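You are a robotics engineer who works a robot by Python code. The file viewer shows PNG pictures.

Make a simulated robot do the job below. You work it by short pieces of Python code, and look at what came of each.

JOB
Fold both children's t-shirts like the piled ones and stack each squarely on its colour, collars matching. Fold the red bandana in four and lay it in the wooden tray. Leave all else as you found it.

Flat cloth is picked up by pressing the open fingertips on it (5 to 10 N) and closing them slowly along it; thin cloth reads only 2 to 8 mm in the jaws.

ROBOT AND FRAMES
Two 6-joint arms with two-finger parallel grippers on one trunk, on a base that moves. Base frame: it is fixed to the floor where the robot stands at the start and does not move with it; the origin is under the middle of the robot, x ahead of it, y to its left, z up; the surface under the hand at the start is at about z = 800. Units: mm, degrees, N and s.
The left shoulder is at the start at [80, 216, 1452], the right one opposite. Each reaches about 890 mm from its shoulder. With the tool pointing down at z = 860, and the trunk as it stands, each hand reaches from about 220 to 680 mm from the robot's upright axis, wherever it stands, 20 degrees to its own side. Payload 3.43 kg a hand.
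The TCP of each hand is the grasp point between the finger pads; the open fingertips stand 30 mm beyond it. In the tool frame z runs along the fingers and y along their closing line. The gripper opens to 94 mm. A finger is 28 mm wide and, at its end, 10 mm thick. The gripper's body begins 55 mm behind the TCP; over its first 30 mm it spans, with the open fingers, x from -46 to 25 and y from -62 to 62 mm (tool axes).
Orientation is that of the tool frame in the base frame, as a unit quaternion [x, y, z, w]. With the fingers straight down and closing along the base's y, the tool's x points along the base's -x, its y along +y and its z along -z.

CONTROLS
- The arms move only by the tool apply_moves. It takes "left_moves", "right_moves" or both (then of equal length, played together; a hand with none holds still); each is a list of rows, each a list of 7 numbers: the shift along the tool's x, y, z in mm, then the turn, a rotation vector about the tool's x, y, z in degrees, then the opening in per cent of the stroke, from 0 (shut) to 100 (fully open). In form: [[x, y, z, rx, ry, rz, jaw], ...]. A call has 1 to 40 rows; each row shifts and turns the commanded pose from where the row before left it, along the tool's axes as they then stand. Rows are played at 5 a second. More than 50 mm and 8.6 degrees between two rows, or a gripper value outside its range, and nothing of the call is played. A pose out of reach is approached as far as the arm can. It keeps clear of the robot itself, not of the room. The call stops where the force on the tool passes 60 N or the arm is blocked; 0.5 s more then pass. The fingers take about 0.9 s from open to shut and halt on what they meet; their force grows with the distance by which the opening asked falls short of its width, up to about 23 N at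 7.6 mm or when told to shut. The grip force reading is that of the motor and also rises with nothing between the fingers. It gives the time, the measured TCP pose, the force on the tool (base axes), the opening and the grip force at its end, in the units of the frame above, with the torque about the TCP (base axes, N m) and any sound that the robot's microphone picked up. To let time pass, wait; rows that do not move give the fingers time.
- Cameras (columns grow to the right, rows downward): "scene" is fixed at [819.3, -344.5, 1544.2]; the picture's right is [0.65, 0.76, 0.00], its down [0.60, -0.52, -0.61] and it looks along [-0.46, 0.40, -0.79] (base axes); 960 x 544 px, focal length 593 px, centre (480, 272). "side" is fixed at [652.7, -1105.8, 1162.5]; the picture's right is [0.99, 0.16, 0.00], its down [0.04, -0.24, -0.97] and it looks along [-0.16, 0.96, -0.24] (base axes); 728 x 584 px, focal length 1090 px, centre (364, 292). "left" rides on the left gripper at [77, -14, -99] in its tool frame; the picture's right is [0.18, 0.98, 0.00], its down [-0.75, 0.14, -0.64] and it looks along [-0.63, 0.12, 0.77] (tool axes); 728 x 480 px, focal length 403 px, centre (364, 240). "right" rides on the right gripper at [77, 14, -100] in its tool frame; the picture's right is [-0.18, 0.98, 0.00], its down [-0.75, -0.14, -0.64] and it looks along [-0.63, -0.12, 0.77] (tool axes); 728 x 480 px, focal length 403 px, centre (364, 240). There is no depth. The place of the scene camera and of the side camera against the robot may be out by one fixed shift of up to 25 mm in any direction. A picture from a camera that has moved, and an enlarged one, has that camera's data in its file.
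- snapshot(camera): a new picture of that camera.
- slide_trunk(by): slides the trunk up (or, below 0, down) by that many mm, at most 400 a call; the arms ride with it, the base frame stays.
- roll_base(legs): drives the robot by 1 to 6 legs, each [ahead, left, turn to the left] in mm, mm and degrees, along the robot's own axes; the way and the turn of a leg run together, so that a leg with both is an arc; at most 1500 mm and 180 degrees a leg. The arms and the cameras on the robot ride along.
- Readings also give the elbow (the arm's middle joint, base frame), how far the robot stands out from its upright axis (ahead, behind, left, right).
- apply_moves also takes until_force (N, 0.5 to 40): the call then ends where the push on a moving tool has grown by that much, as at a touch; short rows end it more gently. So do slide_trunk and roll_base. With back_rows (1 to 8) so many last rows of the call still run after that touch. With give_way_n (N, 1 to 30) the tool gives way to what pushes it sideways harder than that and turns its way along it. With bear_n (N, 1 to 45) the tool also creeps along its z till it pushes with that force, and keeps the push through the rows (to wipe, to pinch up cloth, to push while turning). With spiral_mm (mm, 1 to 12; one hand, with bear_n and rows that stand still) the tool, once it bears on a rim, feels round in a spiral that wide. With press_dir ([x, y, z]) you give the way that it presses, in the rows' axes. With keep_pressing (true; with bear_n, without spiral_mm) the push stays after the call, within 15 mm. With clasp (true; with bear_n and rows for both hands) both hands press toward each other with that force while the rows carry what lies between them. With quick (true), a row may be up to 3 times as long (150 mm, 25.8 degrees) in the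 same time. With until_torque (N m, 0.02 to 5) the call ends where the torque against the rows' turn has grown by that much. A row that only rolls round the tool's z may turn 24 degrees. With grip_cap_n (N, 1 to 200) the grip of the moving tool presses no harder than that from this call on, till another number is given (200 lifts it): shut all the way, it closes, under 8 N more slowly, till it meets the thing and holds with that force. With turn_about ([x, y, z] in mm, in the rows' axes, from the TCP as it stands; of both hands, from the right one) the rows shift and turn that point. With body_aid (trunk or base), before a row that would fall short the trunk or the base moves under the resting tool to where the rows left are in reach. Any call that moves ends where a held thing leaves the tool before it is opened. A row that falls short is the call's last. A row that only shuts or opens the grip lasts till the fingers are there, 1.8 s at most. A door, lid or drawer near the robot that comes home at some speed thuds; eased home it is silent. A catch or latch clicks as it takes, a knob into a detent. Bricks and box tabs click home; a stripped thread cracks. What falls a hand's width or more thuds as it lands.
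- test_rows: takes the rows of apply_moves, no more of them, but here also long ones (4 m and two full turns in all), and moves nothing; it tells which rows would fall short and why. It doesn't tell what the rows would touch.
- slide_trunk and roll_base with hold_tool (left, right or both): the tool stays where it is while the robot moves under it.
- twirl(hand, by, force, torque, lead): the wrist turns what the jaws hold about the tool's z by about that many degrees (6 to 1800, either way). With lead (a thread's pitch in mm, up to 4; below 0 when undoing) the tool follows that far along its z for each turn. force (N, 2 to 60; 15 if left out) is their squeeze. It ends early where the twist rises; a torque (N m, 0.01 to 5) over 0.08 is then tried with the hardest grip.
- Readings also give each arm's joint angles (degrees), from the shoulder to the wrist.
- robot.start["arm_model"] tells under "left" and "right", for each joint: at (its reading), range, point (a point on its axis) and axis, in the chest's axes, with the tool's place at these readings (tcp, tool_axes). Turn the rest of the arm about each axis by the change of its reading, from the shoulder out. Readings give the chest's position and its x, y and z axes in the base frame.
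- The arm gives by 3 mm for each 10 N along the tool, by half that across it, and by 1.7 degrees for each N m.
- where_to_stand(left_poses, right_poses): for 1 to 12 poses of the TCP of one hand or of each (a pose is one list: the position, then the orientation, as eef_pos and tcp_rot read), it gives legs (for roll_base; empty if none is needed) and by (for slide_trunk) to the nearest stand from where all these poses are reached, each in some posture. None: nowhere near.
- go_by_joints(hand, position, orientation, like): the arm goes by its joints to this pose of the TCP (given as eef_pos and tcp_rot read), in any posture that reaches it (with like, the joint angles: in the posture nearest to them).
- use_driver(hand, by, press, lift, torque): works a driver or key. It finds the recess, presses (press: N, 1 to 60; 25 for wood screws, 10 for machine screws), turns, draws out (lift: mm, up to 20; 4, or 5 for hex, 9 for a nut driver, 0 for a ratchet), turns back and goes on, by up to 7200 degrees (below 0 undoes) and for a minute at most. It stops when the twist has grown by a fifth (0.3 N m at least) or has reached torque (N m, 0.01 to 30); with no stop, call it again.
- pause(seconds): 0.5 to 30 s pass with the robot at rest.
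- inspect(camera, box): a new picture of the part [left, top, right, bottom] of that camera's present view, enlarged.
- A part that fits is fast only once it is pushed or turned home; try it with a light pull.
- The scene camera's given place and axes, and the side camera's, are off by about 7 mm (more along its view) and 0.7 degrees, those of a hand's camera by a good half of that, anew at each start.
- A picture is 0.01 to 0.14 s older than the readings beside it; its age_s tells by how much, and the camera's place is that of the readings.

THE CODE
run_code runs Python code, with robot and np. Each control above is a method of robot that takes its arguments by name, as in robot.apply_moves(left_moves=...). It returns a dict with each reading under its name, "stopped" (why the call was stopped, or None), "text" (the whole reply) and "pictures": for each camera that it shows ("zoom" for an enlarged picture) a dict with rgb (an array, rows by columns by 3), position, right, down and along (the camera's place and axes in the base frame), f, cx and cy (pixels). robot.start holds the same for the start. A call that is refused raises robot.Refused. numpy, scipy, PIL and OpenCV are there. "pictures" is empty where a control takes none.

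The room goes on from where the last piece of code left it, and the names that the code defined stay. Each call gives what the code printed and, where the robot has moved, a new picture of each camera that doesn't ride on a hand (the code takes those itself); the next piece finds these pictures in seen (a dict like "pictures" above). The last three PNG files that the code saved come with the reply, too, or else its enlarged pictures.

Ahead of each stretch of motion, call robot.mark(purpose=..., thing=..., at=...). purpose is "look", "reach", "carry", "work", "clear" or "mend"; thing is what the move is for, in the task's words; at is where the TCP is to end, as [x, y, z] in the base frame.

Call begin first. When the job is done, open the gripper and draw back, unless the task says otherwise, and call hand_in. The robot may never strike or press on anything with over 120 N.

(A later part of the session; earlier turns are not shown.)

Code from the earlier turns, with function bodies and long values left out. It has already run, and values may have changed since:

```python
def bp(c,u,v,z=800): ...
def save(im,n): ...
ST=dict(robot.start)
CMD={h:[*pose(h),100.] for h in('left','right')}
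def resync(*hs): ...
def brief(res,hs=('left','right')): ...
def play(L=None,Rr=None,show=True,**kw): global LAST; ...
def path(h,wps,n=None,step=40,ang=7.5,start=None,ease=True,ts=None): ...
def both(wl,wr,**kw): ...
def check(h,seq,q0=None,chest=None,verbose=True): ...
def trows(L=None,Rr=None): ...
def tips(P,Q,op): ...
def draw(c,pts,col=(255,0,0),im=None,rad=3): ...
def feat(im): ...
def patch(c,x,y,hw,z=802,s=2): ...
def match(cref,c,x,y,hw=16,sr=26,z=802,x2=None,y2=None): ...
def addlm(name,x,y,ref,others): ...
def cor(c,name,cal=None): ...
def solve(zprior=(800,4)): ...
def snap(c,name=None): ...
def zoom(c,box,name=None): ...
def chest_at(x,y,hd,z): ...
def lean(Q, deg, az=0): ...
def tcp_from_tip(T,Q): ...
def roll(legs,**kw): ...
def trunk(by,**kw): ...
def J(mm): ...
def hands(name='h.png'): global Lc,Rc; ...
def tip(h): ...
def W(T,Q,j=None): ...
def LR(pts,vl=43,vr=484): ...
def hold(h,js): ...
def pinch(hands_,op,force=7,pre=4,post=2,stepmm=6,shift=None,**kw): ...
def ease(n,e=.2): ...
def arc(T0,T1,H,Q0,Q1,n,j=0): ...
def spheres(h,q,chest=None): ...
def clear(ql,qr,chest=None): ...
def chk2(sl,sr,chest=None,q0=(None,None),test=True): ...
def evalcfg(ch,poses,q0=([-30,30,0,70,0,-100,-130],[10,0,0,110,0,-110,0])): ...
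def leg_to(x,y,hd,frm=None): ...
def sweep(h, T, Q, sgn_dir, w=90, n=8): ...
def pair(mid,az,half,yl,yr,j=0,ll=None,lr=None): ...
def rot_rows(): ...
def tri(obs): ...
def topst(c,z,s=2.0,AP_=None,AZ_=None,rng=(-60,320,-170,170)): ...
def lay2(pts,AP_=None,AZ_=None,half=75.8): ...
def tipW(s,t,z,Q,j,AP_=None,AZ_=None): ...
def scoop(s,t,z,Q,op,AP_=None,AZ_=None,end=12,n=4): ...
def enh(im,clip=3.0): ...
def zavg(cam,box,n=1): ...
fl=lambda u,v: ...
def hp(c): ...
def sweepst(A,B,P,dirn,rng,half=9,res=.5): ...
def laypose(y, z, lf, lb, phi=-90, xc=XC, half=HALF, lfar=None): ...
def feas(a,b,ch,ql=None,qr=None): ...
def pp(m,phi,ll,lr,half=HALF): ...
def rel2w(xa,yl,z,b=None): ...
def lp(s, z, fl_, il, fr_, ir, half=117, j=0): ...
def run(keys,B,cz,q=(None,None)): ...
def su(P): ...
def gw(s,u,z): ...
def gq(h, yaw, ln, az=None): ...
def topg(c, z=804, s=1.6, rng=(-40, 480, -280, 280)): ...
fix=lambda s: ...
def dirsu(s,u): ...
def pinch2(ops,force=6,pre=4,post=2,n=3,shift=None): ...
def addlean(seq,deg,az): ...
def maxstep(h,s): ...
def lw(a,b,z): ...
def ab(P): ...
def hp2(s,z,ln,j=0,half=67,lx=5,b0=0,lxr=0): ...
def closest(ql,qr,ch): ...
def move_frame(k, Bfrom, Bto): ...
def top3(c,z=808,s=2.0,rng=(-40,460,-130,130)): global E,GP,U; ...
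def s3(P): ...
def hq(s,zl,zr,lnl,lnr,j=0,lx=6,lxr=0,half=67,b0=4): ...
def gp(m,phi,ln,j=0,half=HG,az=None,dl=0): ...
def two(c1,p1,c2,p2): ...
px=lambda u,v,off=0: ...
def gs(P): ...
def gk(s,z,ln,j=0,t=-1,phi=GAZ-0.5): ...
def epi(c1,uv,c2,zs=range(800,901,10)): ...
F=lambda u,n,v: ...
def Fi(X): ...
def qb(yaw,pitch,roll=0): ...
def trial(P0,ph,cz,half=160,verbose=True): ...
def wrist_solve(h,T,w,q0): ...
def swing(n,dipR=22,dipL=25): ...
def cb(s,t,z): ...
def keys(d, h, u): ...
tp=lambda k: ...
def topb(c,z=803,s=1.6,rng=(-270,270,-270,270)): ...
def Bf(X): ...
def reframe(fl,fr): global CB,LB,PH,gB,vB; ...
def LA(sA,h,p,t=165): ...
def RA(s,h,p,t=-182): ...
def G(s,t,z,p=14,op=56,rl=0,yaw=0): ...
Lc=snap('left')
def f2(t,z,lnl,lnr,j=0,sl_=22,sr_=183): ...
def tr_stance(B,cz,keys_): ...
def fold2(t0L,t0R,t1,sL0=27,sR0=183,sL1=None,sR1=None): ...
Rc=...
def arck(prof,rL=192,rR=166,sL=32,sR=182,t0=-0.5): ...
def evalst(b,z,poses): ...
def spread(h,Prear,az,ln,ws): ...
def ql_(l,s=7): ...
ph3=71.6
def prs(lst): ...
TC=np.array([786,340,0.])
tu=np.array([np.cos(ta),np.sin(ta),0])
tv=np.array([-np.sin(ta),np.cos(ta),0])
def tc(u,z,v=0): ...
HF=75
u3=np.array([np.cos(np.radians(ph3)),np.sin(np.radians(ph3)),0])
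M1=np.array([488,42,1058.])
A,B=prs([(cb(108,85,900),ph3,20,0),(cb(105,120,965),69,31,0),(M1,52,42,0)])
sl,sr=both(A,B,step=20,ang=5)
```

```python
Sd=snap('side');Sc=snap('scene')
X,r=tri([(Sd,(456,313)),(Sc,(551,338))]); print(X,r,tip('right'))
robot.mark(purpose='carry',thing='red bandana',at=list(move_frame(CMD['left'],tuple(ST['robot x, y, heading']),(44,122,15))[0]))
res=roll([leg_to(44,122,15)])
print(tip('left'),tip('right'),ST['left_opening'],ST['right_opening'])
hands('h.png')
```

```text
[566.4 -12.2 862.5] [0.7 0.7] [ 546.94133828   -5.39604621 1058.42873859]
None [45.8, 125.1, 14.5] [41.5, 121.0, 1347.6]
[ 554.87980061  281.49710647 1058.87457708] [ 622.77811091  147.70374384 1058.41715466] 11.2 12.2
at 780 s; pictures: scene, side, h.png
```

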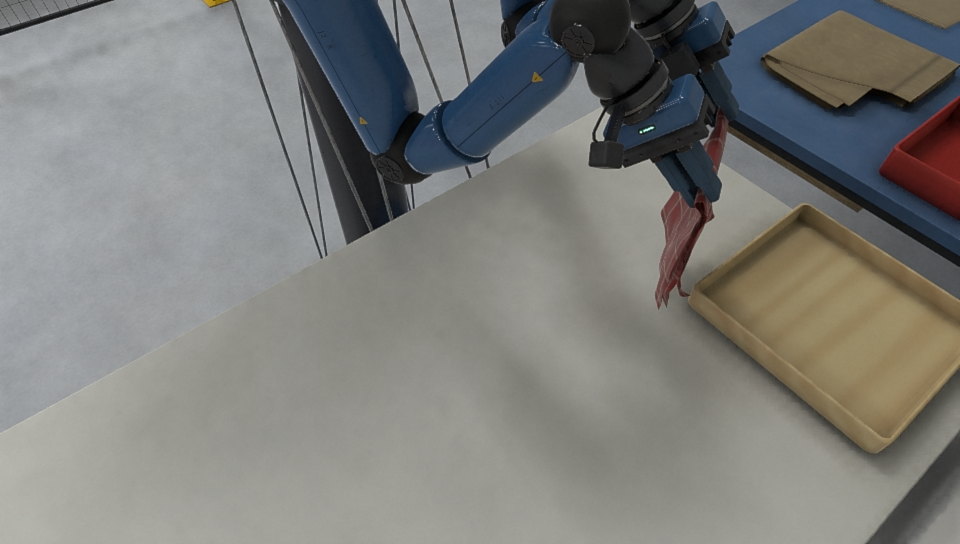

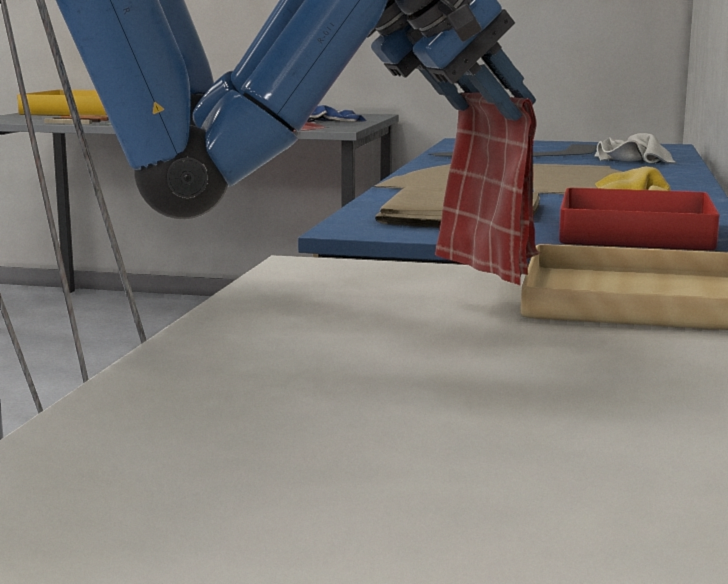

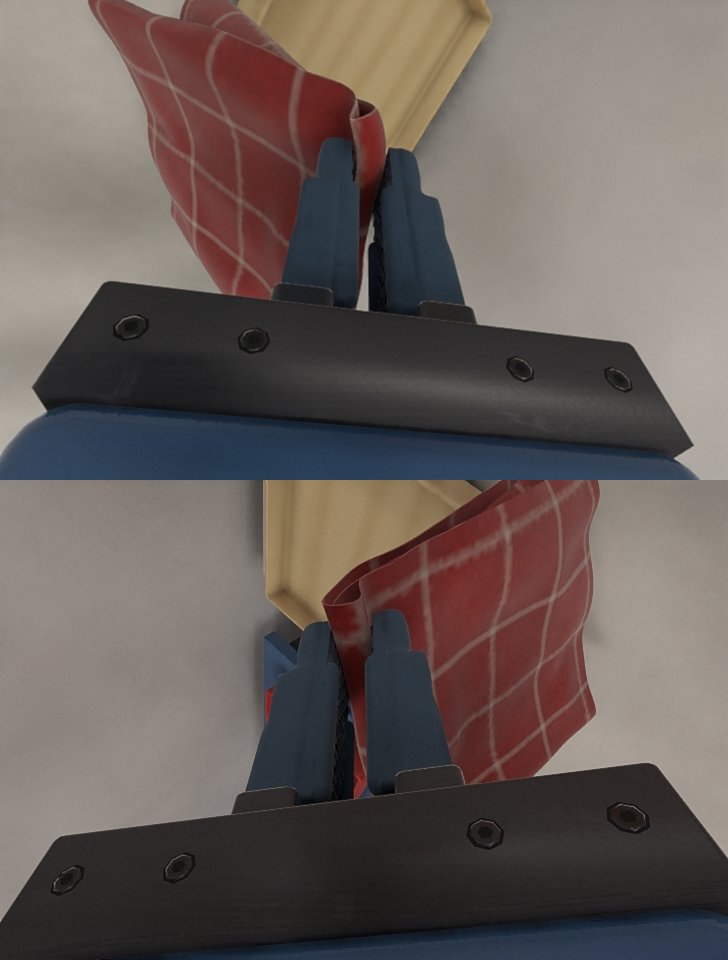

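```python
resync()
A,B=prs([(np.array([690,290,1072.]),12,47,0),(tc(45,1068),0,53,0),(tc(98,1048),-2.7,55,0),(tc(104,1022),-2.7,55,0)])
sl,sr=both(A,B,step=22,ang=4)
lay=[(tc(99,1000),-2.7,55,0),(tc(82,967),-2.7,53,0),(tc(48,912),-2.7,48,0),(tc(0,856),-2.7,39,0),(tc(-40,826),-2.7,28,0),(tc(-68,817),-2.7,18,0)]
A2,B2=prs(lay)
l2=path('left',A2,start=sl[-1],n=18); r2=path('right',B2,start=sr[-1],n=18)
ok=chk2(sl,sr); chk2(l2,r2,q0=chk2.q,test=False)
if ok:
    robot.mark(purpose='carry',thing='red bandana',at=list(l2[-1][0]))
    play(sl,sr)
hands('h.png')
Zd=zoom('side',[500,100,728,340],'b.png')
```

```text
left n 19 worst 0.0 min [ -35.   18.    0.   37.  -30. -105. -104.] max [ -8.  56.   0. 122.  12. -39. -61.] maxstep 10.4
right n 19 worst 0.0 min [ -21.   14.    0.   50.  -35. -100.  -90.] max [-11.  50.   0. 129.   0. -56. -46.] maxstep 6.9
clearance min 40 at 8 end 46
every row is in reach
left n 18 worst 0.0 min [  -9.   41.    0.   35.    3.  -66. -105.] max [  -8.   56.    0.   43.   13.  -36. -101.] maxstep 3.3
right n 18 worst 0.0 min [-22.  39.   0.  46. -37. -73. -49.] max [-18.  49.   0.  49. -12. -53. -41.] maxstep 2.7
clearance min 46 at 6 end 46
t 785.8 stopped: None
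  left [ 868.9  413.7 1039.3] z-ax [ 0.82 -0.04 -0.57] y-ax [ 0.57 -0.03  0.82] F [1.1, 0.0, -1.4] open 11.5 grip 21.4 q [-8.5, 55.9, 0.0, 37.5, 11.6, -39.3, -104.2] err [0.  2.5 0.1]
  right [ 862.   264.4 1038.7] z-ax [ 0.82 -0.03 -0.58] y-ax [-0.58  0.03 -0.82] F [-1.3, 0.8, 0.2] open 11.5 grip 19.8 q [-18.1, 49.6, 0.0, 50.0, -34.6, -55.8, -46.5] err [ 0.2  3.1 -0.5]
at 786 s; pictures: scene, side, h.png, b.png
```

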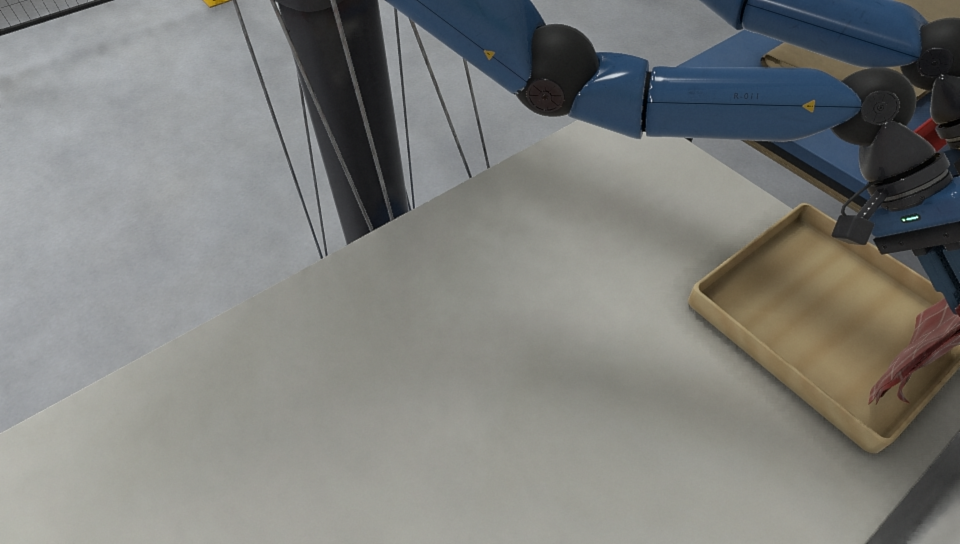

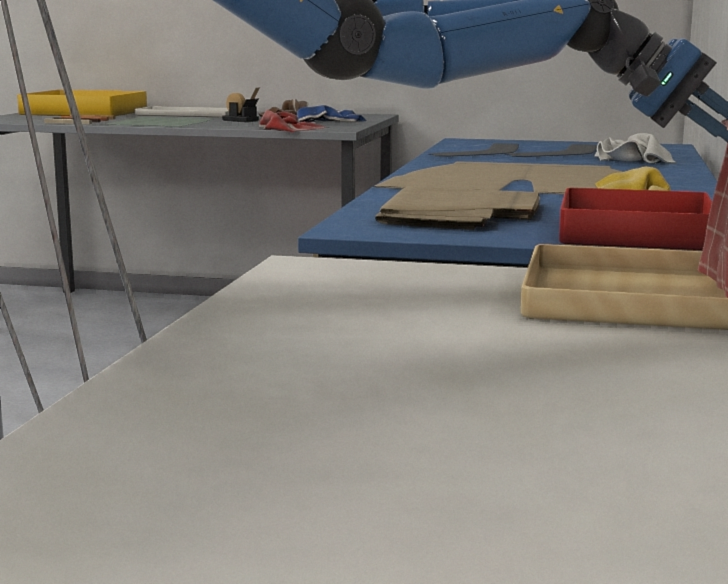

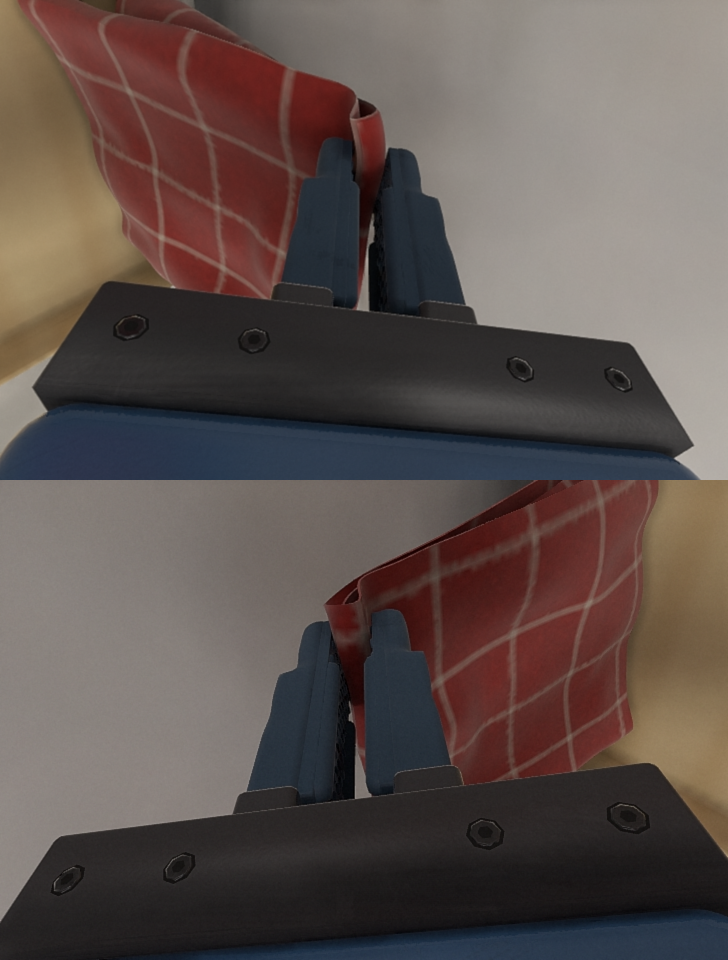

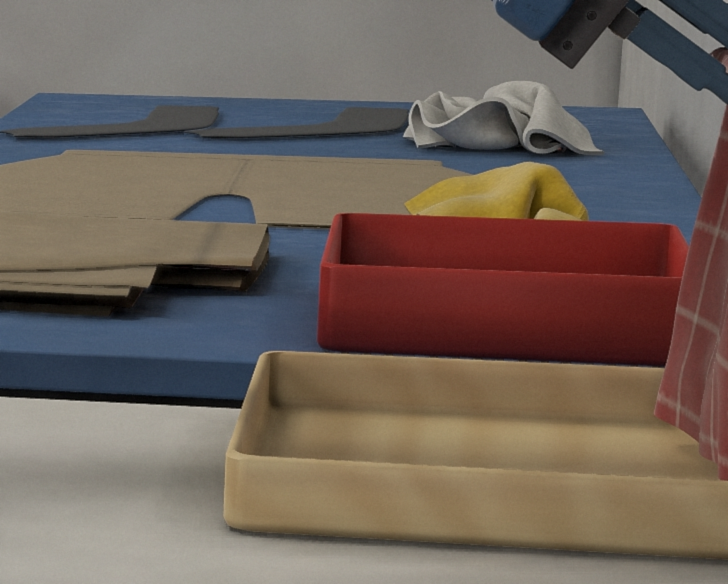

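```python
Sd=snap('side');Sc=snap('scene')
def Tf_(X): d=np.array(X)-TC; return np.round([d@tu,d@tv,X[2]],1)
X,r=tri([(Zd,(655,415)),(Rc,(633,249))]); print(Tf_(X),r)
for z in (820,830): print(Tf_(bp(Sc,870,403,z)),Tf_(bp(Sc,908,402,z+10)),Tf_(bp(Lc,20,8,z)))
print(Tf_(tip('left')),Tf_(tip('right')))
Zt=zoom('scene',[820,290,960,460],'a.png')
```

```text
[ 78.7  85.1 824.2] [1.4 1.4]
[107.  -86.3 820. ] [135.5 -55.8 830. ] [ 87.1  80.5 820. ]
[106.4 -94.7 830. ] [134.4 -64.7 840. ] [ 83.4  83.2 830. ]
[ 103.9   77.5 1022.1] [ 104.   -71.8 1021.4]
at 788 s; pictures: a.png
```

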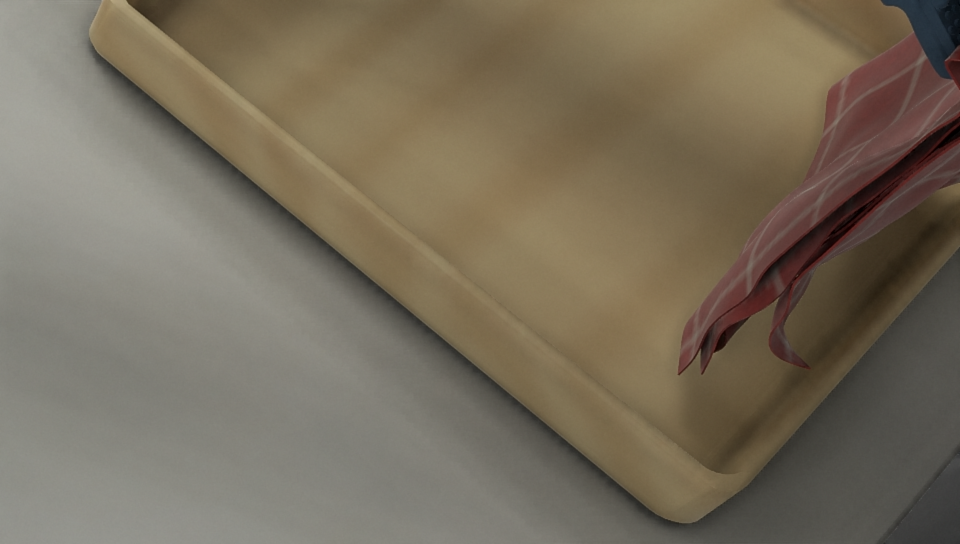

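```python
resync()
lay=[(tc(115,1010,0),-2.7,56,0),(tc(108,1003),-2.7,56,0),(tc(86,993),-2.7,55,0),(tc(58,965),-2.7,52,0),(tc(18,925),-2.7,46,0)]
A,B=prs(lay)
sl,sr=both(A,B,step=11,ang=4)
if chk2(sl,sr):
    play(sl,sr)
hands('h.png')
Zt=zoom('scene',[720,220,960,460],'a.png')
Zd=zoom('side',[540,170,728,340],'b.png')
```

```text
left n 13 worst 0.0 min [  -9.   39.    0.   24.    9.  -51. -107.] max [  -8.   61.    0.   57.   14.  -30. -102.] maxstep 8.5
right n 13 worst 0.0 min [-22.  37.   0.  44. -38. -63. -45.] max [-18.  51.   0.  61. -31. -51. -43.] maxstep 3.8
clearance min 46 at 2 end 46
every row is in reach
t 791.4 stopped: None
  left [786.4 414.6 945.2] z-ax [ 0.72 -0.04 -0.69] y-ax [ 0.69 -0.03  0.72] F [2.2, -1.0, 0.3] open 11.5 grip 21.2 q [-7.8, 39.4, 0.0, 56.7, 9.2, -50.7, -102.4] err [ 0.4 -0.5 -0.6]
  right [779.1 264.4 945.6] z-ax [ 0.72 -0.04 -0.69] y-ax [-0.69  0.03 -0.73] F [-0.6, 0.7, -0.1] open 11.5 grip 20.1 q [-21.7, 36.9, 0.0, 61.0, -31.2, -62.6, -45.2] err [ 0.2 -0.9 -0.2]
at 792 s; pictures: scene, side, h.png, a.png, b.png
```

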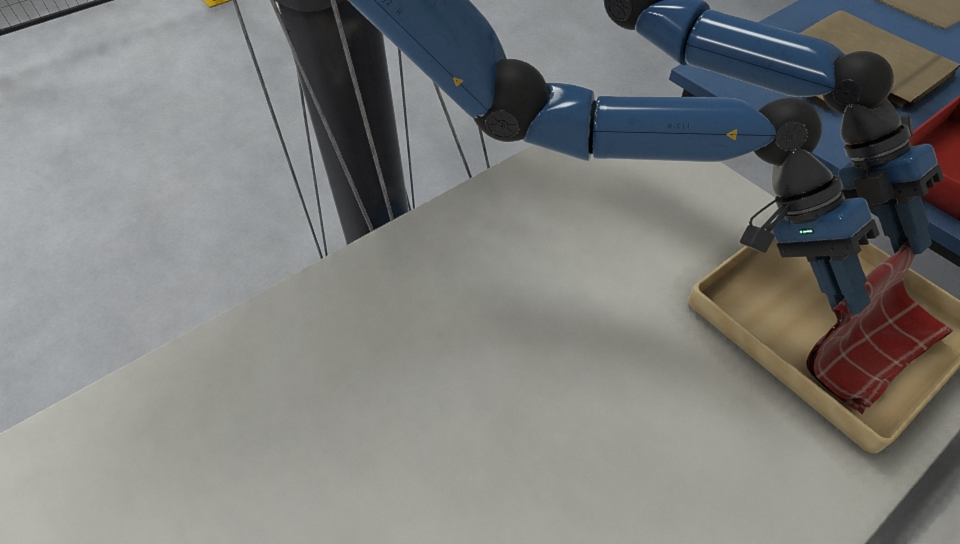

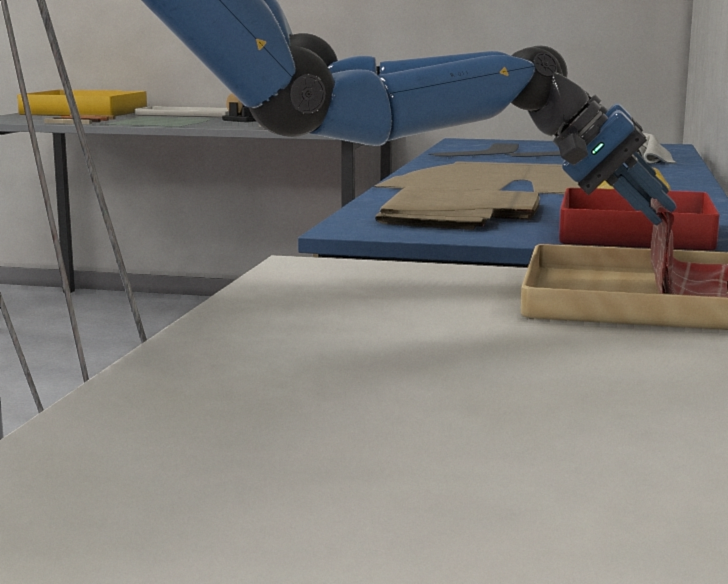

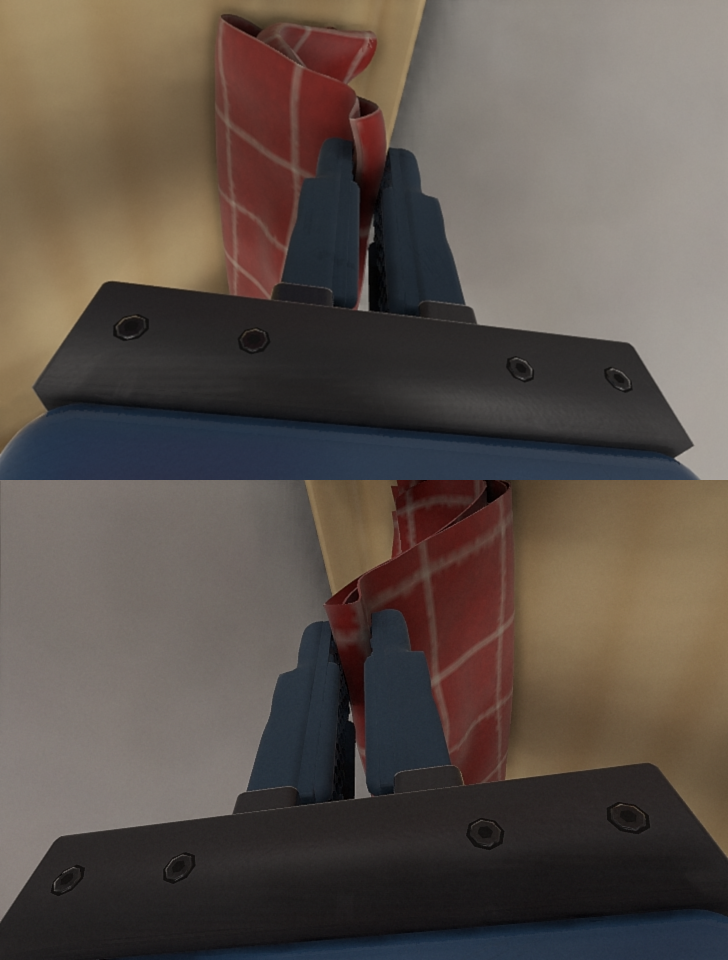

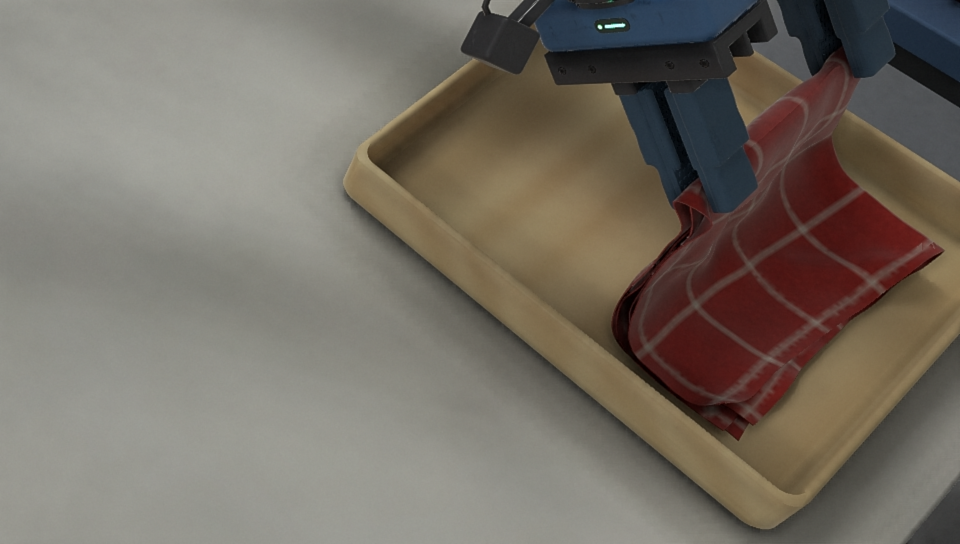

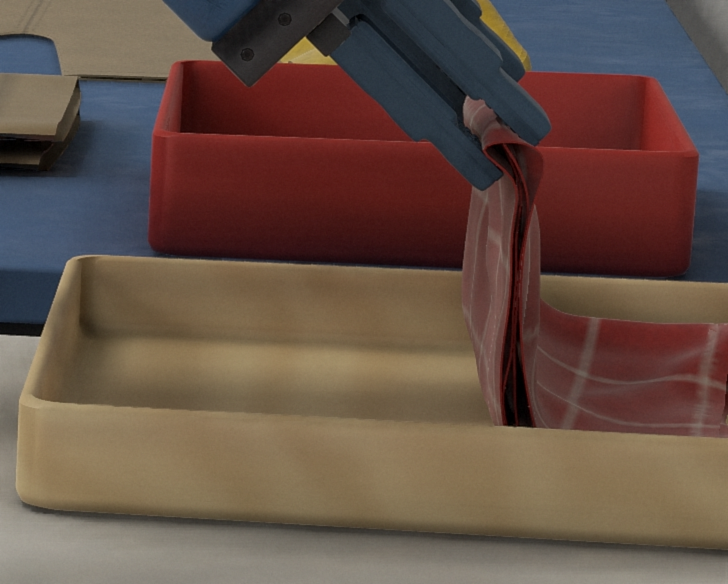

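```python
save(topst(Zt,810,2.4,TC,-2.7,(-170,170,-170,170)),'a.png')
print(Tf_(bp(Zt,738,440,808)),Tf_(bp(Zt,942,250,815)))
```

```text
[109.8 -98.7 808. ] [119.6 110.8 815. ]
at 792 s; pictures: a.png
```

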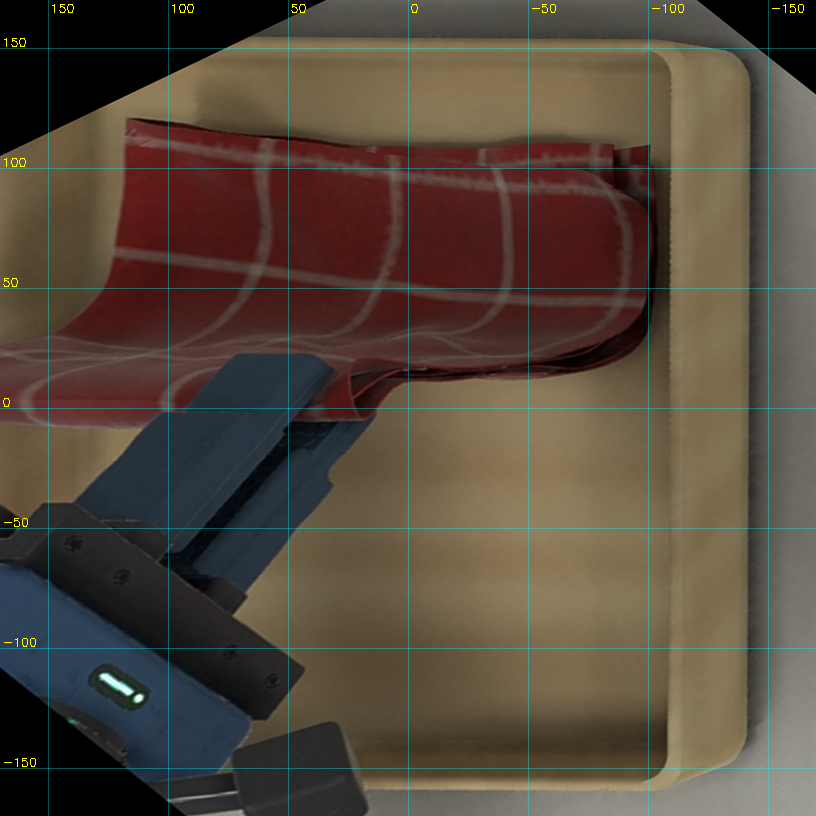

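```python
resync()
lay=[(tc(-22,884),-2.7,38,0),(tc(-52,850),-2.7,29,0),(tc(-69,830),-2.7,20,0),(tc(-77,820),-2.7,14,0)]
A,B=prs(lay)
sl,sr=both(A,B,step=13,ang=4)
if chk2(sl,sr):
    play(sl,sr)
hands('h.png')
Zt=zoom('scene',[680,200,960,460],'a.png')
Zd=zoom('side',[500,170,728,340],'b.png')
```

```text
left n 12 worst 0.0 min [  -8.   36.    0.   39.    2.  -70. -102.] max [  -8.   45.    0.   59.    9.  -51. -100.] maxstep 5.8
right n 12 worst 0.0 min [-23.  35.   0.  47. -31. -77. -51.] max [-21.  41.   0.  62.  -9. -63. -45.] maxstep 4.0
clearance min 46 at 5 end 46
every row is in reach
t 794.3 stopped: None
  left [705.5 418.6 849.6] z-ax [ 0.24 -0.01 -0.97] y-ax [ 0.97 -0.05  0.24] F [0.3, -0.7, -0.6] open 10.9 grip 21.1 q [-8.2, 45.4, 0.0, 38.5, 2.2, -70.3, -99.9] err [ 0.1 -0.3  0.5]
  right [698.2 269.3 849.5] z-ax [ 0.24 -0.01 -0.97] y-ax [-0.97  0.05 -0.24] F [-0.5, -0.1, -0.3] open 11.8 grip 20.5 q [-20.5, 41.2, 0.0, 46.3, -8.5, -76.9, -50.7] err [-0.1  0.2  0.4]
at 794 s; pictures: scene, side, h.png, a.png, b.png
```

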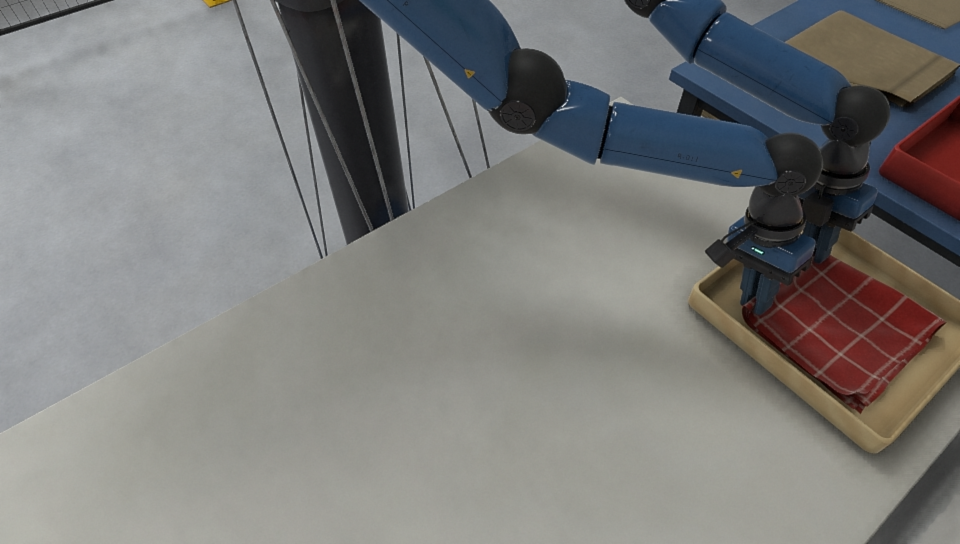

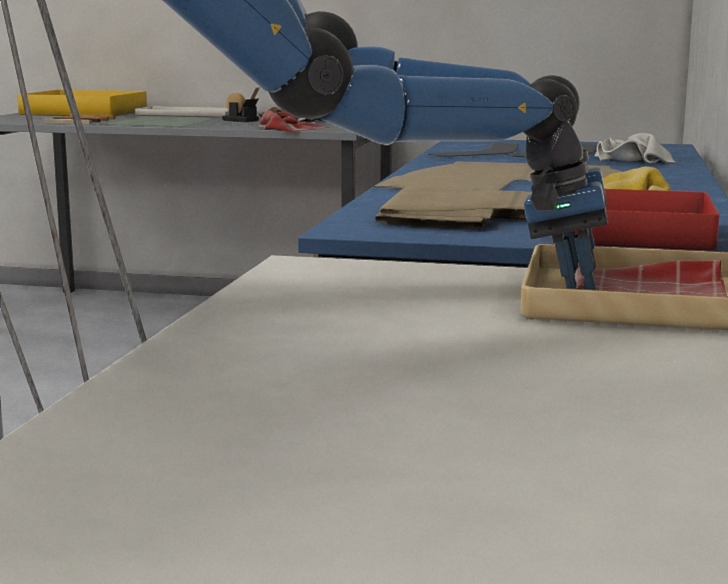

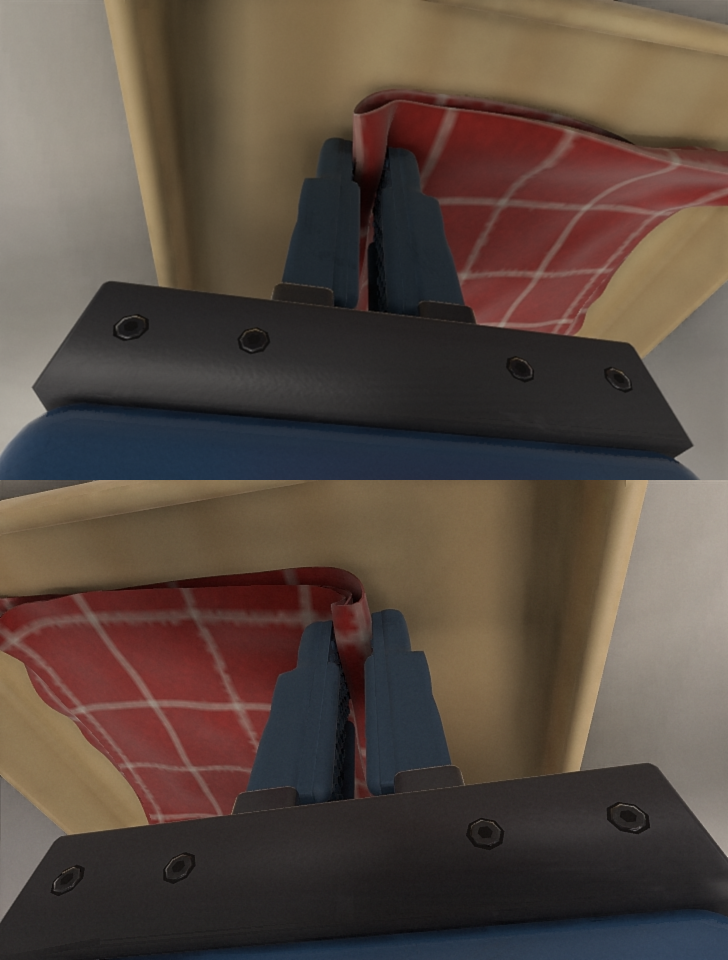

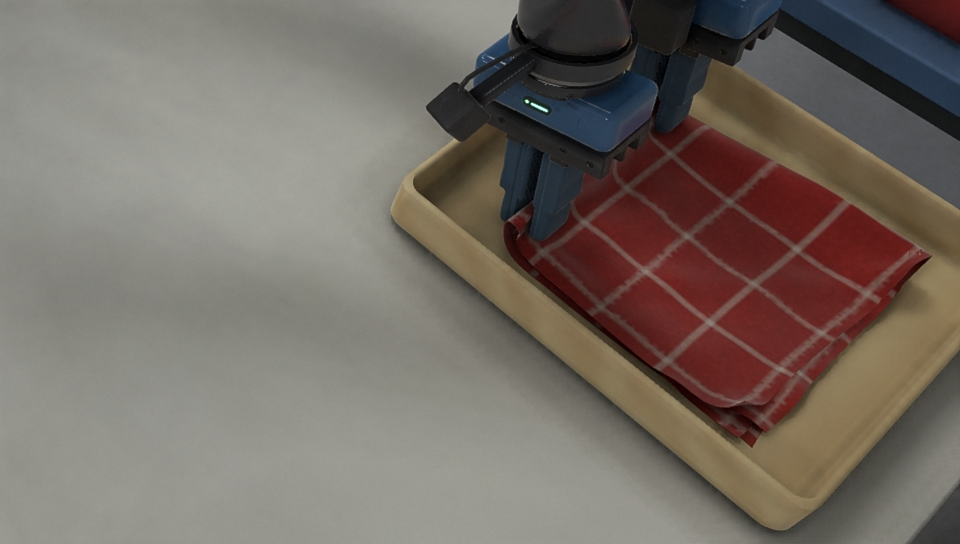

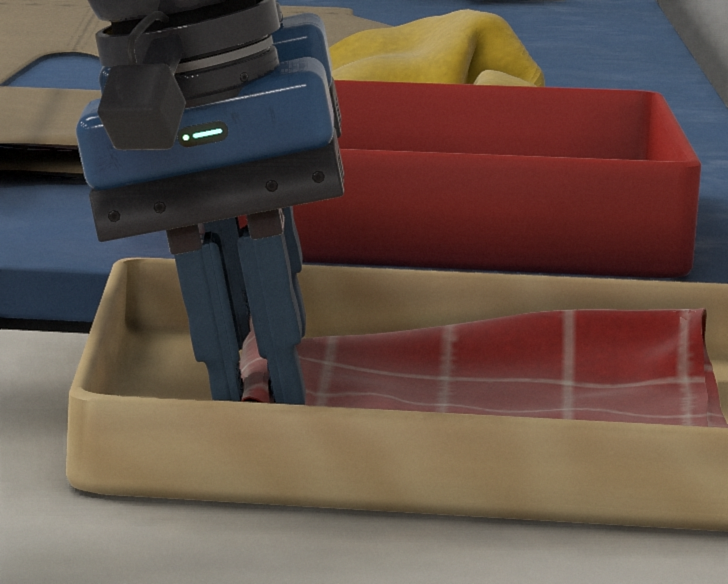

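```python
resync()
s0=[gp(tc(-78,820),-2.7,14,J(20),HF),gp(tc(-81,820),-2.7,13,J(28),HF),gp(tc(-85,820),-2.7,12,J(28),HF)]
A,B=prs([(tc(-91,822),-2.7,11,J(28)),(tc(-95,850),-2.7,12,J(28)),(tc(-105,905),-2.7,18,J(34)),(tc(-135,955),-2.7,28,J(45))])
sl=[p[0] for p in s0]+path('left',A,start=s0[-1][0],n=11,ts=[.2,.45,.72,1]); sr=[p[1] for p in s0]+path('right',B,start=s0[-1][1],n=11,ts=[.2,.45,.72,1])
if chk2(sl,sr):
    robot.mark(purpose='clear',thing='red bandana',at=list(sl[-1][0]))
    play(sl,sr)
hands('h.png')
Zt=zoom('scene',[680,200,960,460],'a.png')
Zd=zoom('side',[510,210,728,340],'b.png')
```

```text
left n 14 worst 0.0 min [  -8.   26.    0.   39.    2.  -92. -100.] max [  -6.   45.    0.   94.    5.  -70. -100.] maxstep 8.3
right n 14 worst 0.0 min [-28.  28.   0.  47. -20. -98. -51.] max [-21.  41.   0.  91.  -7. -77. -50.] maxstep 6.6
clearance min 46 at 13 end 46
every row is in reach
t 797.6 stopped: None
  left [640.2 421.3 981.3] z-ax [ 0.47 -0.02 -0.88] y-ax [ 0.88 -0.04  0.47] F [-0.1, -0.7, -0.8] open 43.8 grip 0.1 q [-6.0, 25.7, 0.0, 94.1, 5.4, -92.1, -99.9] err [-0.4 -0.6 -0.2]
  right [632.7 271.9 981.7] z-ax [ 0.47 -0.02 -0.88] y-ax [-0.88  0.04 -0.47] F [0.2, 0.9, -1.3] open 43.2 grip 0.0 q [-28.6, 27.5, 0.0, 91.1, -20.0, -97.7, -50.3] err [-0.8 -0.2  0.2]
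at 798 s; pictures: scene, side, h.png, a.png, b.png
```

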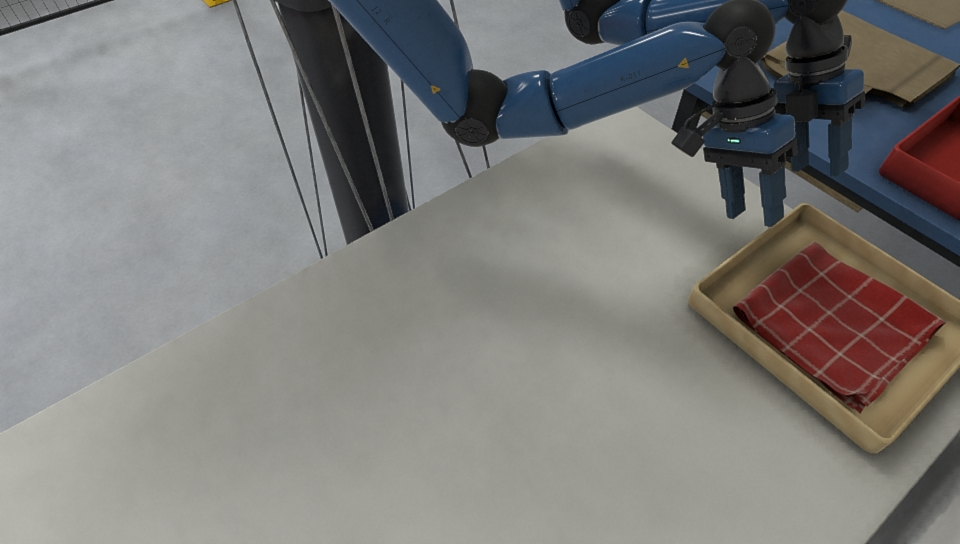

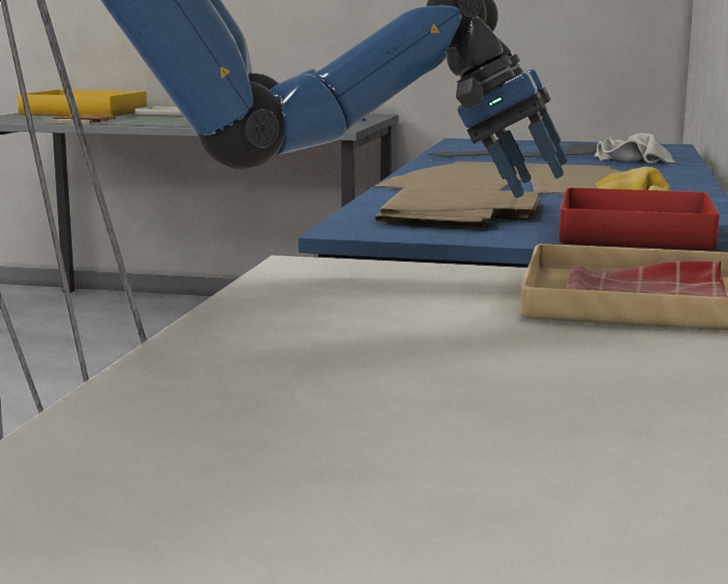

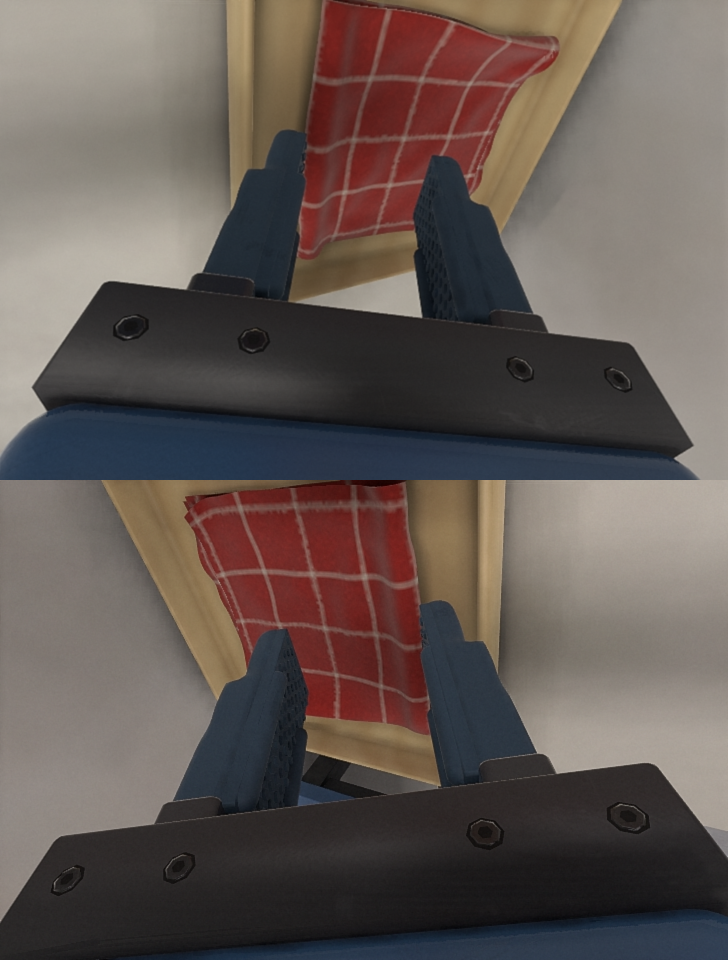

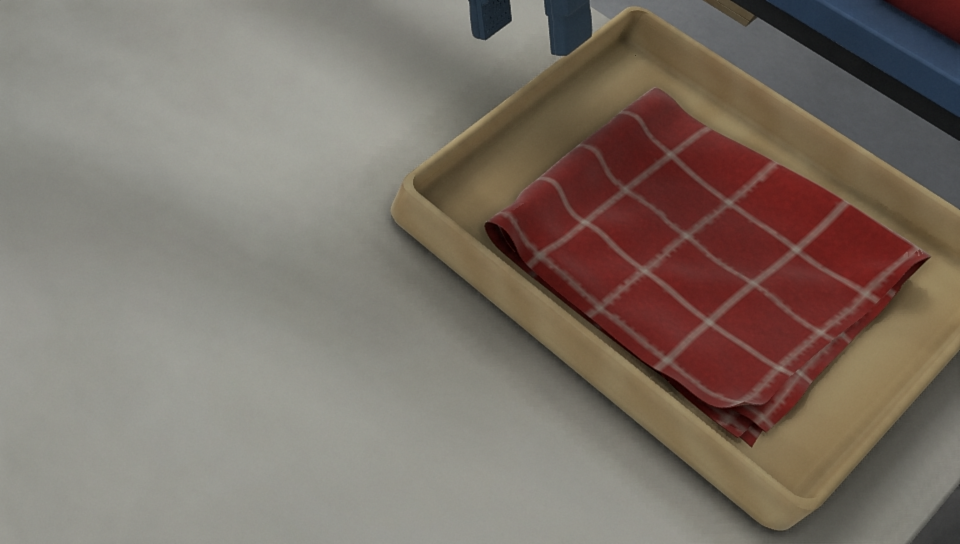

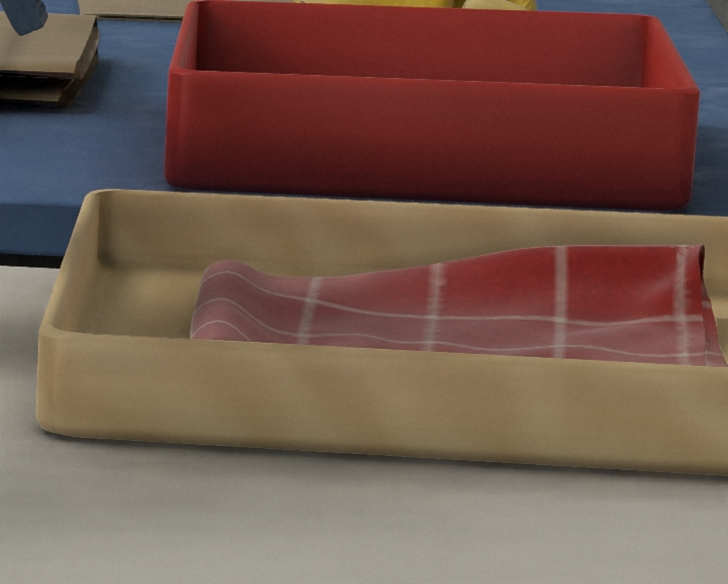

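```python
Zl=zoom('left',[400,0,620,146],'a.png')
Zs=zoom('scene',[880,275,960,375],'b.png')
Zd2=zoom('side',[660,245,728,300],'c.png')
X,r=tri([(Zd,(702,245)),(Zt,(930,257))]); print('corner',Tf_(X),r)
X,r=tri([(Zd,(562,246)),(Zt,(848,203))]); print('k1',Tf_(X),r)
X,r=tri([(Zd,(438,264)),(Zt,(775,165))]); print('k2',Tf_(X),r)
X,r=tri([(Zd,(318,278)),(Zt,(708,128))]); print('k3',Tf_(X),r)
X,r=tri([(Zd,(225,262)),(Zt,(657,88))]); print('fold',Tf_(X),r)
X,r=tri([(Zd,(560,319)),(Zt,(797,250))]); print('k1b',Tf_(X),r)
```

```text
corner [106.3  90.8 837.7] [0.1 0.1]
k1 [ 50.8  94.9 833.6] [0.1 0.1]
k2 [  1.6  98.6 822.6] [0. 0.]
k3 [-47.8 102.  813.3] [0.3 0.3]
fold [-89.3  99.4 819.5] [2.8 2.8]
k1b [ 49.1  54.6 811.6] [0.1 0.1]
at 798 s; pictures: a.png, b.png, c.png
```

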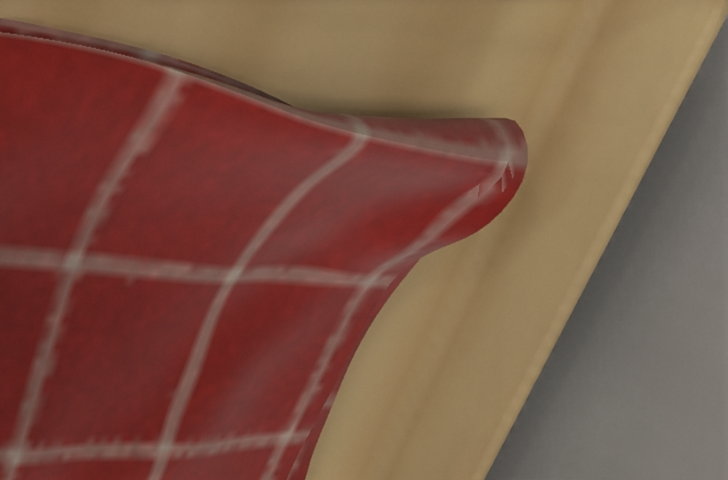

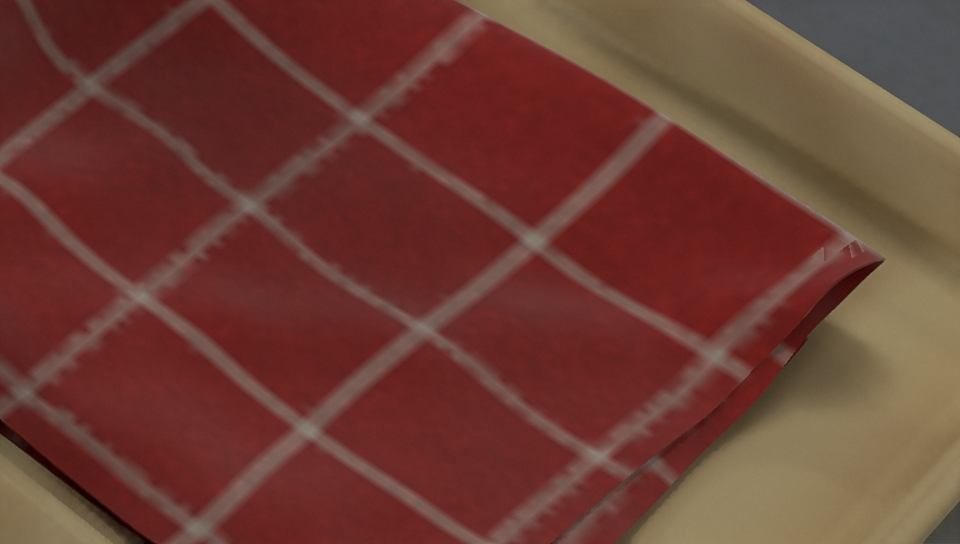

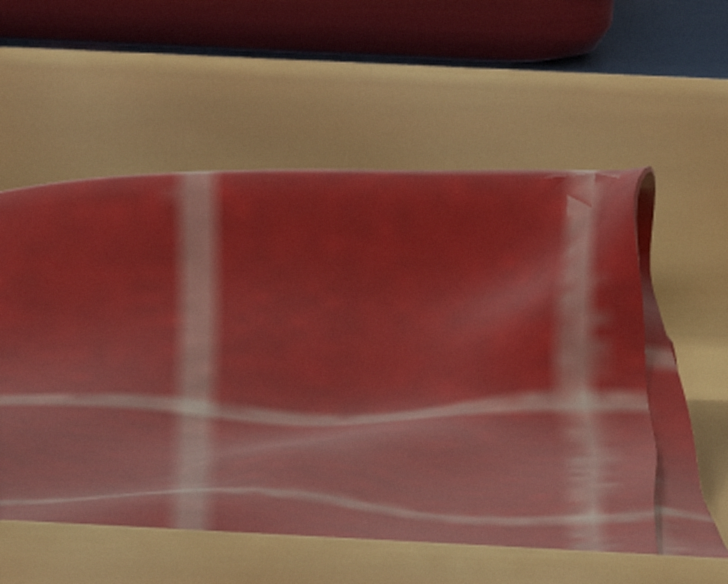

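```python
Zl=zoom('left',[440,5,570,90]); save(enh(Zl['rgb']),'a.png')
Zl2=zoom('left',[315,0,465,60]); save(enh(Zl2['rgb']),'b.png')
Zs=zoom('scene',[905,310,955,360]); save(enh(Zs['rgb']),'c.png')
print(Tf_(Lc['position']))
```

```text
[-207.3  148.9 1062. ]
at 798 s; pictures: a.png, b.png, c.png
```

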